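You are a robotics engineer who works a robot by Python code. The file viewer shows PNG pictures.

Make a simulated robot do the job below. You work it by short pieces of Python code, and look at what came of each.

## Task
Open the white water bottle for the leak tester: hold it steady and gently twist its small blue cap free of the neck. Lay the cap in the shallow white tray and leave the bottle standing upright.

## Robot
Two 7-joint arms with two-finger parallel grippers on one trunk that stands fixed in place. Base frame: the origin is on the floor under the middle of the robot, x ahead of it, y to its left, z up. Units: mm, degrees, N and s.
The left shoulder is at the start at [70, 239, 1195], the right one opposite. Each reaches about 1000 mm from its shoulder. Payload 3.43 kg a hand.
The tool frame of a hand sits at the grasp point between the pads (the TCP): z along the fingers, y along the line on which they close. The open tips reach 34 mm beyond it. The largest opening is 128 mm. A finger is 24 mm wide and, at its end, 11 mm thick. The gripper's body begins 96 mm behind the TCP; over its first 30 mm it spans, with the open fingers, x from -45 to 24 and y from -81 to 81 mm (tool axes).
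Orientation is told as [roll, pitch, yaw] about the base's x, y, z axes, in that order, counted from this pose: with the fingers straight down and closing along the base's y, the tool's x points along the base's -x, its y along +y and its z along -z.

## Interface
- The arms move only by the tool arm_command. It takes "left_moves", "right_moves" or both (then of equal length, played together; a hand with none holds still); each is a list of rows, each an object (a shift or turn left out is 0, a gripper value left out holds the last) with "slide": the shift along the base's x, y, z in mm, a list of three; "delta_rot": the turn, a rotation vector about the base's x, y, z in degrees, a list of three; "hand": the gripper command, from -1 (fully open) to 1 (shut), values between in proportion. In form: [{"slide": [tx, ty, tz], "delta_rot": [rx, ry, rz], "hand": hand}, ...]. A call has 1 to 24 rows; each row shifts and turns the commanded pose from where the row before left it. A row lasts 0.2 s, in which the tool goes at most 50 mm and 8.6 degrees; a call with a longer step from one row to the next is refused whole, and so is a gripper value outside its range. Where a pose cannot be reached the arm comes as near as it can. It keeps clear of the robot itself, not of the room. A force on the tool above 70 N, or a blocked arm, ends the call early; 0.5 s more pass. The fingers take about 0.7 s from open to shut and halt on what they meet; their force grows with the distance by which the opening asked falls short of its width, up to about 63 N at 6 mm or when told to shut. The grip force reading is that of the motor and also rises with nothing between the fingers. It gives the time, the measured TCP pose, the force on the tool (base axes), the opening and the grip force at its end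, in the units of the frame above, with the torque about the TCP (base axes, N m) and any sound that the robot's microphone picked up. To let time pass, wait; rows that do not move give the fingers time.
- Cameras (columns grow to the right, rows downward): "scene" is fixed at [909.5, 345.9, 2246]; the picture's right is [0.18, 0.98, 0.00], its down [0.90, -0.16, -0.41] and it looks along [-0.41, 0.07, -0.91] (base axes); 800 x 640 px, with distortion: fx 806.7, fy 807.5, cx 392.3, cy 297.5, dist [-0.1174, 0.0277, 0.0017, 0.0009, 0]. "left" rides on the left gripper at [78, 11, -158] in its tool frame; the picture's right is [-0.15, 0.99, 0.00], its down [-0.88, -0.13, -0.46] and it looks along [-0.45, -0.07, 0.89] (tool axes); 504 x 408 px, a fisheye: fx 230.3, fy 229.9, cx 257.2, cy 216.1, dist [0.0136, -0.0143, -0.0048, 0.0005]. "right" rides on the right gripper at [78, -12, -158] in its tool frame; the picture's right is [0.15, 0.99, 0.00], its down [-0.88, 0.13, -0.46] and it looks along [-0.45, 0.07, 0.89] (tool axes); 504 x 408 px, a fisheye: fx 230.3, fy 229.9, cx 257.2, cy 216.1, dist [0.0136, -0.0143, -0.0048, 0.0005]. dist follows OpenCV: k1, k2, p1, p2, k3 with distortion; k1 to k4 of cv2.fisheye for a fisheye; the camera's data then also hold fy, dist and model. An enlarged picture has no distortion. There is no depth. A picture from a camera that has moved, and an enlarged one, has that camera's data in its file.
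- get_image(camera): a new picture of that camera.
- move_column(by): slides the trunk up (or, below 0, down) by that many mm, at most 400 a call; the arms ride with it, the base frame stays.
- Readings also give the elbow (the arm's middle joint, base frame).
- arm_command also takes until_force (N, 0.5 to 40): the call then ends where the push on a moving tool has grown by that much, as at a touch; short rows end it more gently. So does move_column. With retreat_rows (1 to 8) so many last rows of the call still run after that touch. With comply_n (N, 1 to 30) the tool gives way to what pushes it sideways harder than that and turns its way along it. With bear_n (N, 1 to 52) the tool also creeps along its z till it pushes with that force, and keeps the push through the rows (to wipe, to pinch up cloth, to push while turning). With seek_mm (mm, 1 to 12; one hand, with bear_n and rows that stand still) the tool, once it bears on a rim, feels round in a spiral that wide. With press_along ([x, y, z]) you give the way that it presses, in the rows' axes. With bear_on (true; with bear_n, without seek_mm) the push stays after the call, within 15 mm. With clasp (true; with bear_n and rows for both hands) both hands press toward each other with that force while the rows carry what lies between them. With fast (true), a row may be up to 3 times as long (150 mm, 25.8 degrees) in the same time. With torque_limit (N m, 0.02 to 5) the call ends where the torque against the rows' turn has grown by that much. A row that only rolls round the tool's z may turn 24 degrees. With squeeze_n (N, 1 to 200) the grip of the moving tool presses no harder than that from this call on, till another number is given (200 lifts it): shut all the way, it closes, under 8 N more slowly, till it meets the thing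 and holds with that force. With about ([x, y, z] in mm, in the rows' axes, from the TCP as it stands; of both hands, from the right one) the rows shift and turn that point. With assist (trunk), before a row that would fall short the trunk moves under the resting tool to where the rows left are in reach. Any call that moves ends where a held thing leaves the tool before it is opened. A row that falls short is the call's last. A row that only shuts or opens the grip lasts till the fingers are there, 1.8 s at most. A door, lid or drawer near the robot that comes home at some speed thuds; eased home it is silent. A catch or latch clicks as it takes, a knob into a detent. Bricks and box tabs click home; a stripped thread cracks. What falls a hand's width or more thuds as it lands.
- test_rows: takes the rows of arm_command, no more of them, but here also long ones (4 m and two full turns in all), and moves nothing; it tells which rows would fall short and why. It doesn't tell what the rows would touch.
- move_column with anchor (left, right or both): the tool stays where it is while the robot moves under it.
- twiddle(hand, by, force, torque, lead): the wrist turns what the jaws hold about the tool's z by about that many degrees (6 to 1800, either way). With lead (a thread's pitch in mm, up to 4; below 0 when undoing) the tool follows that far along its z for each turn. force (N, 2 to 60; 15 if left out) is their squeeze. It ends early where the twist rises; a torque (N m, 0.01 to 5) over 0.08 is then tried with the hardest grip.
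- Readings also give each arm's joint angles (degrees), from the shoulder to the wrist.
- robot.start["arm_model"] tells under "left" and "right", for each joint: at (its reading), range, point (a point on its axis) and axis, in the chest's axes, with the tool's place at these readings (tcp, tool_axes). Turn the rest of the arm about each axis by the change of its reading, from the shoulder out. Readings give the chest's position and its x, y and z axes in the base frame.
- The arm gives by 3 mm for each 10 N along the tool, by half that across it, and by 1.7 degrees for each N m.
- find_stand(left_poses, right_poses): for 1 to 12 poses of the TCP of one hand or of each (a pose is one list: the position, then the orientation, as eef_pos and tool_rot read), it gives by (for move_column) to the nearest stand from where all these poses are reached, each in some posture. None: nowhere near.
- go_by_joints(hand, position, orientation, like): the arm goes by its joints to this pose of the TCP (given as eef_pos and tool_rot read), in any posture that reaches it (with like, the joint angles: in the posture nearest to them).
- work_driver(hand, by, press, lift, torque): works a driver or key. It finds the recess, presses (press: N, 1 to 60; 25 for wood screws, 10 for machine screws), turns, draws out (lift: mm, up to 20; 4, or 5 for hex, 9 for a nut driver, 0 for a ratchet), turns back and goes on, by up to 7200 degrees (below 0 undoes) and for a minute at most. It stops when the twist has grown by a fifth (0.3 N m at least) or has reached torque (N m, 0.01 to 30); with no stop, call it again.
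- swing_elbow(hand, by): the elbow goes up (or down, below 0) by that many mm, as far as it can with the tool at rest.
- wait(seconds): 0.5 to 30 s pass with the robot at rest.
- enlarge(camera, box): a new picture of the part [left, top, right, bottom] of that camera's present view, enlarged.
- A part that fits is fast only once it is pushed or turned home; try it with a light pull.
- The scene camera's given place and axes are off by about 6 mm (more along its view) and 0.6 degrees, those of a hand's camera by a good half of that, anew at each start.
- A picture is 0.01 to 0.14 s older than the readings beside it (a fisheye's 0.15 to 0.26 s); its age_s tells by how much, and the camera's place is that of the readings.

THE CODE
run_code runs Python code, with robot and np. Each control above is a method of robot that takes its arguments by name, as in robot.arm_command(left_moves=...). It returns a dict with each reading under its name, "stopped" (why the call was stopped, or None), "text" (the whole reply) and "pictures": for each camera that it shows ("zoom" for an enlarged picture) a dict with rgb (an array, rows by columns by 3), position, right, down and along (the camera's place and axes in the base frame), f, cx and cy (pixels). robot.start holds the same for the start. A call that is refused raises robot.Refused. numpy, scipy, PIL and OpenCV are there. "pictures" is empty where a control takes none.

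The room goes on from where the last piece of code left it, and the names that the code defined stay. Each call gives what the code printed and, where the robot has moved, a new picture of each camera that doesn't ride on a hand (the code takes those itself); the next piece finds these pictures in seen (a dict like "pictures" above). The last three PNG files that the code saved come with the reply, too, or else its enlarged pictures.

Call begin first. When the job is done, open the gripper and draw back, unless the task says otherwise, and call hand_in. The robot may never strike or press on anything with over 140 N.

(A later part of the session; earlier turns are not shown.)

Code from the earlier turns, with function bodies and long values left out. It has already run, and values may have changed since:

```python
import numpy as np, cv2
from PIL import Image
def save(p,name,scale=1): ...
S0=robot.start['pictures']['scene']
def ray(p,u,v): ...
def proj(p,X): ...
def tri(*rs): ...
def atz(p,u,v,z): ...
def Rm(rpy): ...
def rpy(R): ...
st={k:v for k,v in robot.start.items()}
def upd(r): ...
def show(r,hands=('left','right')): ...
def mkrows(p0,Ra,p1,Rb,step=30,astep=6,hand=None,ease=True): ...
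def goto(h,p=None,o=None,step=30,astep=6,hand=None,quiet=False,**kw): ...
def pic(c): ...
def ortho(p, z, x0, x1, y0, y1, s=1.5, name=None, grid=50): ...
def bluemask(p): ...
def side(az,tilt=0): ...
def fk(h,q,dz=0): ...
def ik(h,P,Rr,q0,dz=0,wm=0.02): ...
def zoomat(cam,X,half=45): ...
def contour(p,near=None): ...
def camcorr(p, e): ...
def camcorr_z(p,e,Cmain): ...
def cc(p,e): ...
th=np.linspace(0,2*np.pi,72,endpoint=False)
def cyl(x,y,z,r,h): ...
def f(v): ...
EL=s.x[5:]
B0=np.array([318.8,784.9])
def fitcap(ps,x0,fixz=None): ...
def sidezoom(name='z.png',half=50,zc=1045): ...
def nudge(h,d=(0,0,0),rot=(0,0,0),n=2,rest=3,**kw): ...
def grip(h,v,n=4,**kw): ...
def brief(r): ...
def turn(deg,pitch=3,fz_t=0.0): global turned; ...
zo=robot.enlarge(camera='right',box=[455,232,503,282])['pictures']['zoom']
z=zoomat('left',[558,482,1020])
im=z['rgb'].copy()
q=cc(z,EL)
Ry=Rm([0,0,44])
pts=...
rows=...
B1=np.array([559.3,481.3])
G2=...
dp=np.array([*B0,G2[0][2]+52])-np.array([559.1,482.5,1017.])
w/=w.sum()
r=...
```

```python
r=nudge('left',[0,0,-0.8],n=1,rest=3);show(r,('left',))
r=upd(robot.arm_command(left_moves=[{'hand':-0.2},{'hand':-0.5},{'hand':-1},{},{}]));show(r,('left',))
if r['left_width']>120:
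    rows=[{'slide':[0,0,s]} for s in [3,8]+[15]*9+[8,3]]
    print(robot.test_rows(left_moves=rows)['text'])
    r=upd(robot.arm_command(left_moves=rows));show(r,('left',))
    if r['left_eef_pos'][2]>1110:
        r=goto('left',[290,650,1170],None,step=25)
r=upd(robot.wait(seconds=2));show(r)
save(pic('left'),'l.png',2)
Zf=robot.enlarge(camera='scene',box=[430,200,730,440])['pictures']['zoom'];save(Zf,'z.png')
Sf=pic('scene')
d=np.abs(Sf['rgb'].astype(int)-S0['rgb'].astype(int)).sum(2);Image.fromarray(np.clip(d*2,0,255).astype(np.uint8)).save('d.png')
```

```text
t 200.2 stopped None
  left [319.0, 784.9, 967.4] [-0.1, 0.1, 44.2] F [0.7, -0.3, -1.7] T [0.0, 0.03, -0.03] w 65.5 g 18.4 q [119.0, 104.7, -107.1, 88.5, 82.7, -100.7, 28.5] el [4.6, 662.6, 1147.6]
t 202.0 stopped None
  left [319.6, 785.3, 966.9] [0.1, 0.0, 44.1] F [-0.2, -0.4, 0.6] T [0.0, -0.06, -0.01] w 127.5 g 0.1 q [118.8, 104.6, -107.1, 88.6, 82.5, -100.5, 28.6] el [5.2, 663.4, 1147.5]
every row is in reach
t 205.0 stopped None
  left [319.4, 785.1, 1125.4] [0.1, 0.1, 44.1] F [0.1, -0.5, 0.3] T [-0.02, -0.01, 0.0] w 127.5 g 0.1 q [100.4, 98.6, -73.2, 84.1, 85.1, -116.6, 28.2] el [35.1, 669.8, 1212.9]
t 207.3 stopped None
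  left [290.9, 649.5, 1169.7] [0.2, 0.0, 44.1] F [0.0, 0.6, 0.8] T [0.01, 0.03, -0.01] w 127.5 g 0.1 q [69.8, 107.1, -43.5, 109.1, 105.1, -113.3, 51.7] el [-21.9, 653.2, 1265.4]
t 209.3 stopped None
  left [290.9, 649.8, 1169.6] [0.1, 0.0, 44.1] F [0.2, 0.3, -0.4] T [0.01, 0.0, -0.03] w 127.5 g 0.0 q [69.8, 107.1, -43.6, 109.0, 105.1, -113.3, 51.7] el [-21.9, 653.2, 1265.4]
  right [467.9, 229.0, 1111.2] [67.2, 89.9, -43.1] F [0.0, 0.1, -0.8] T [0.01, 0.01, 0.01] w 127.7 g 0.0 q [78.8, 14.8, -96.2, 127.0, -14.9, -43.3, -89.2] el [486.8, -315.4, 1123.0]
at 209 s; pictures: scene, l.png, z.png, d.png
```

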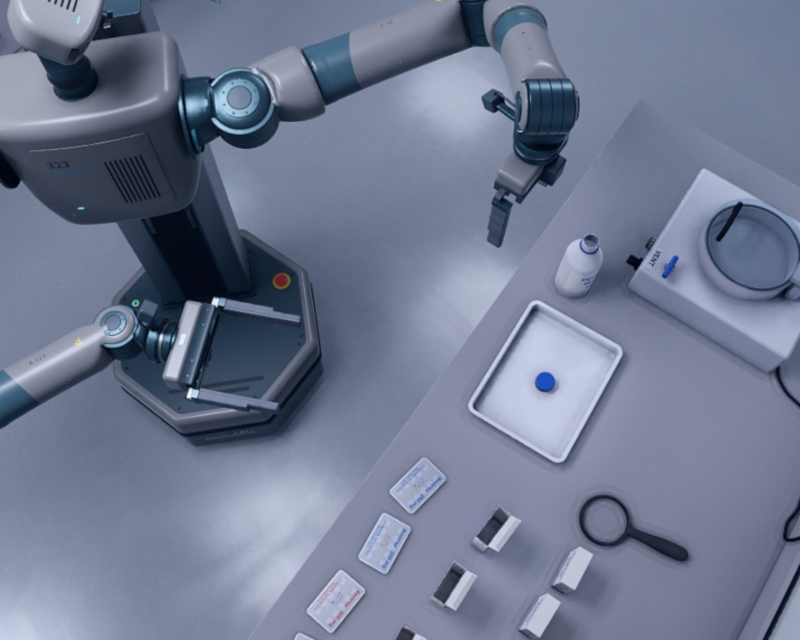

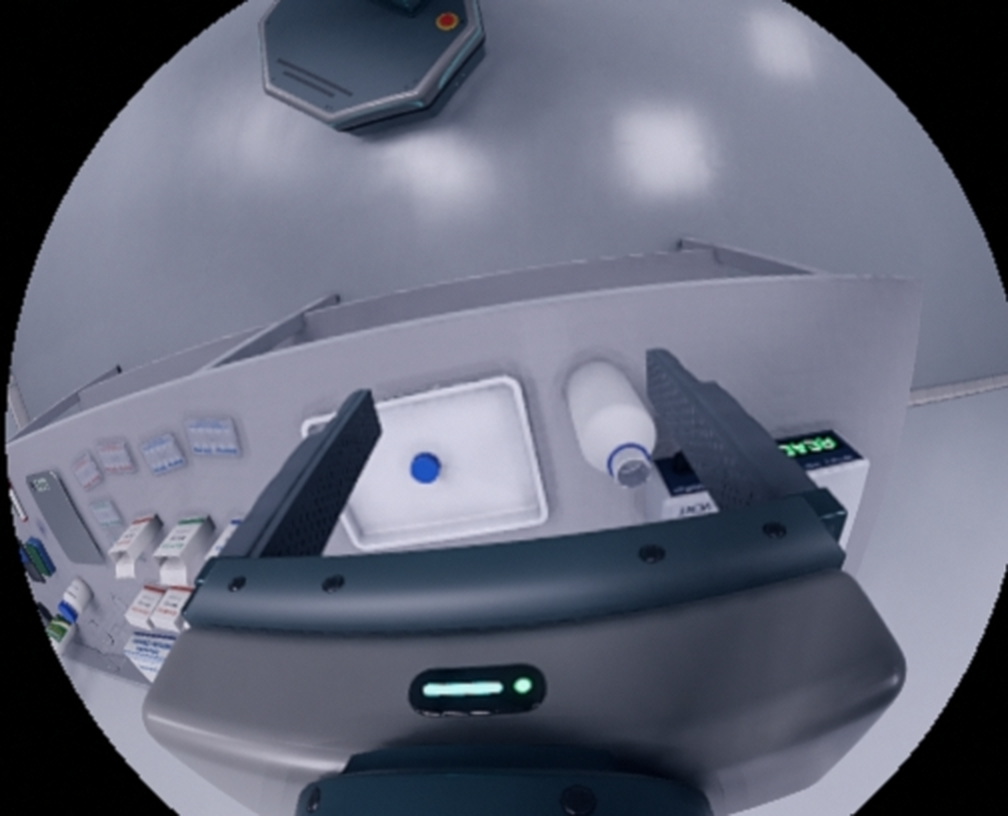

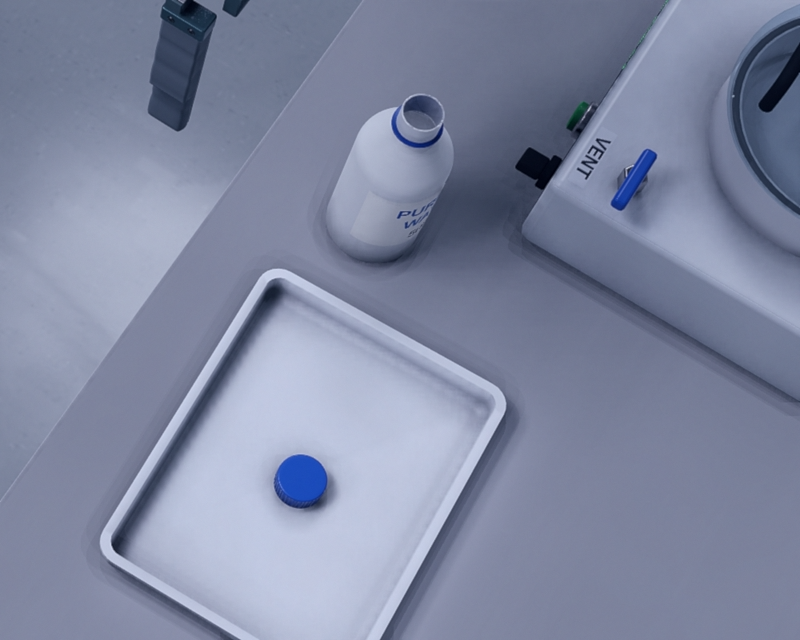

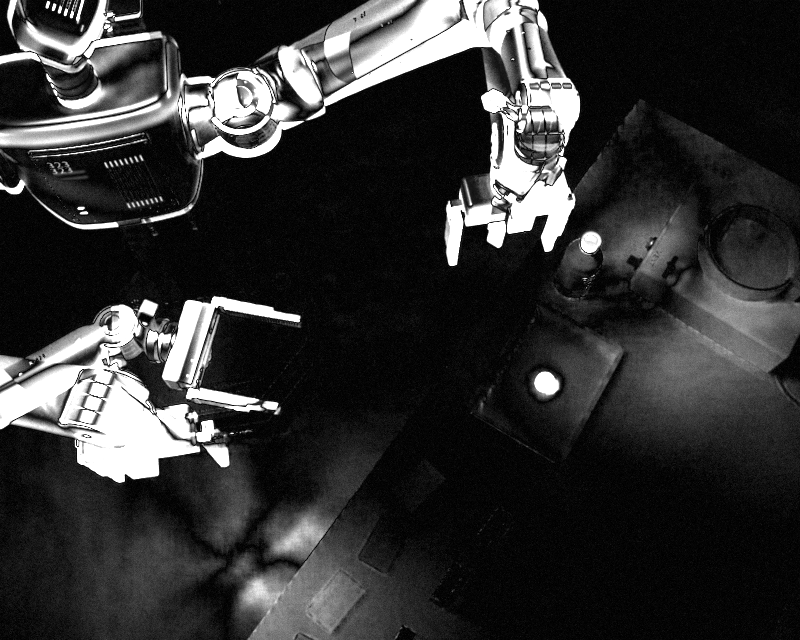

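Request:
hand_in()

```text
Handed in.
```

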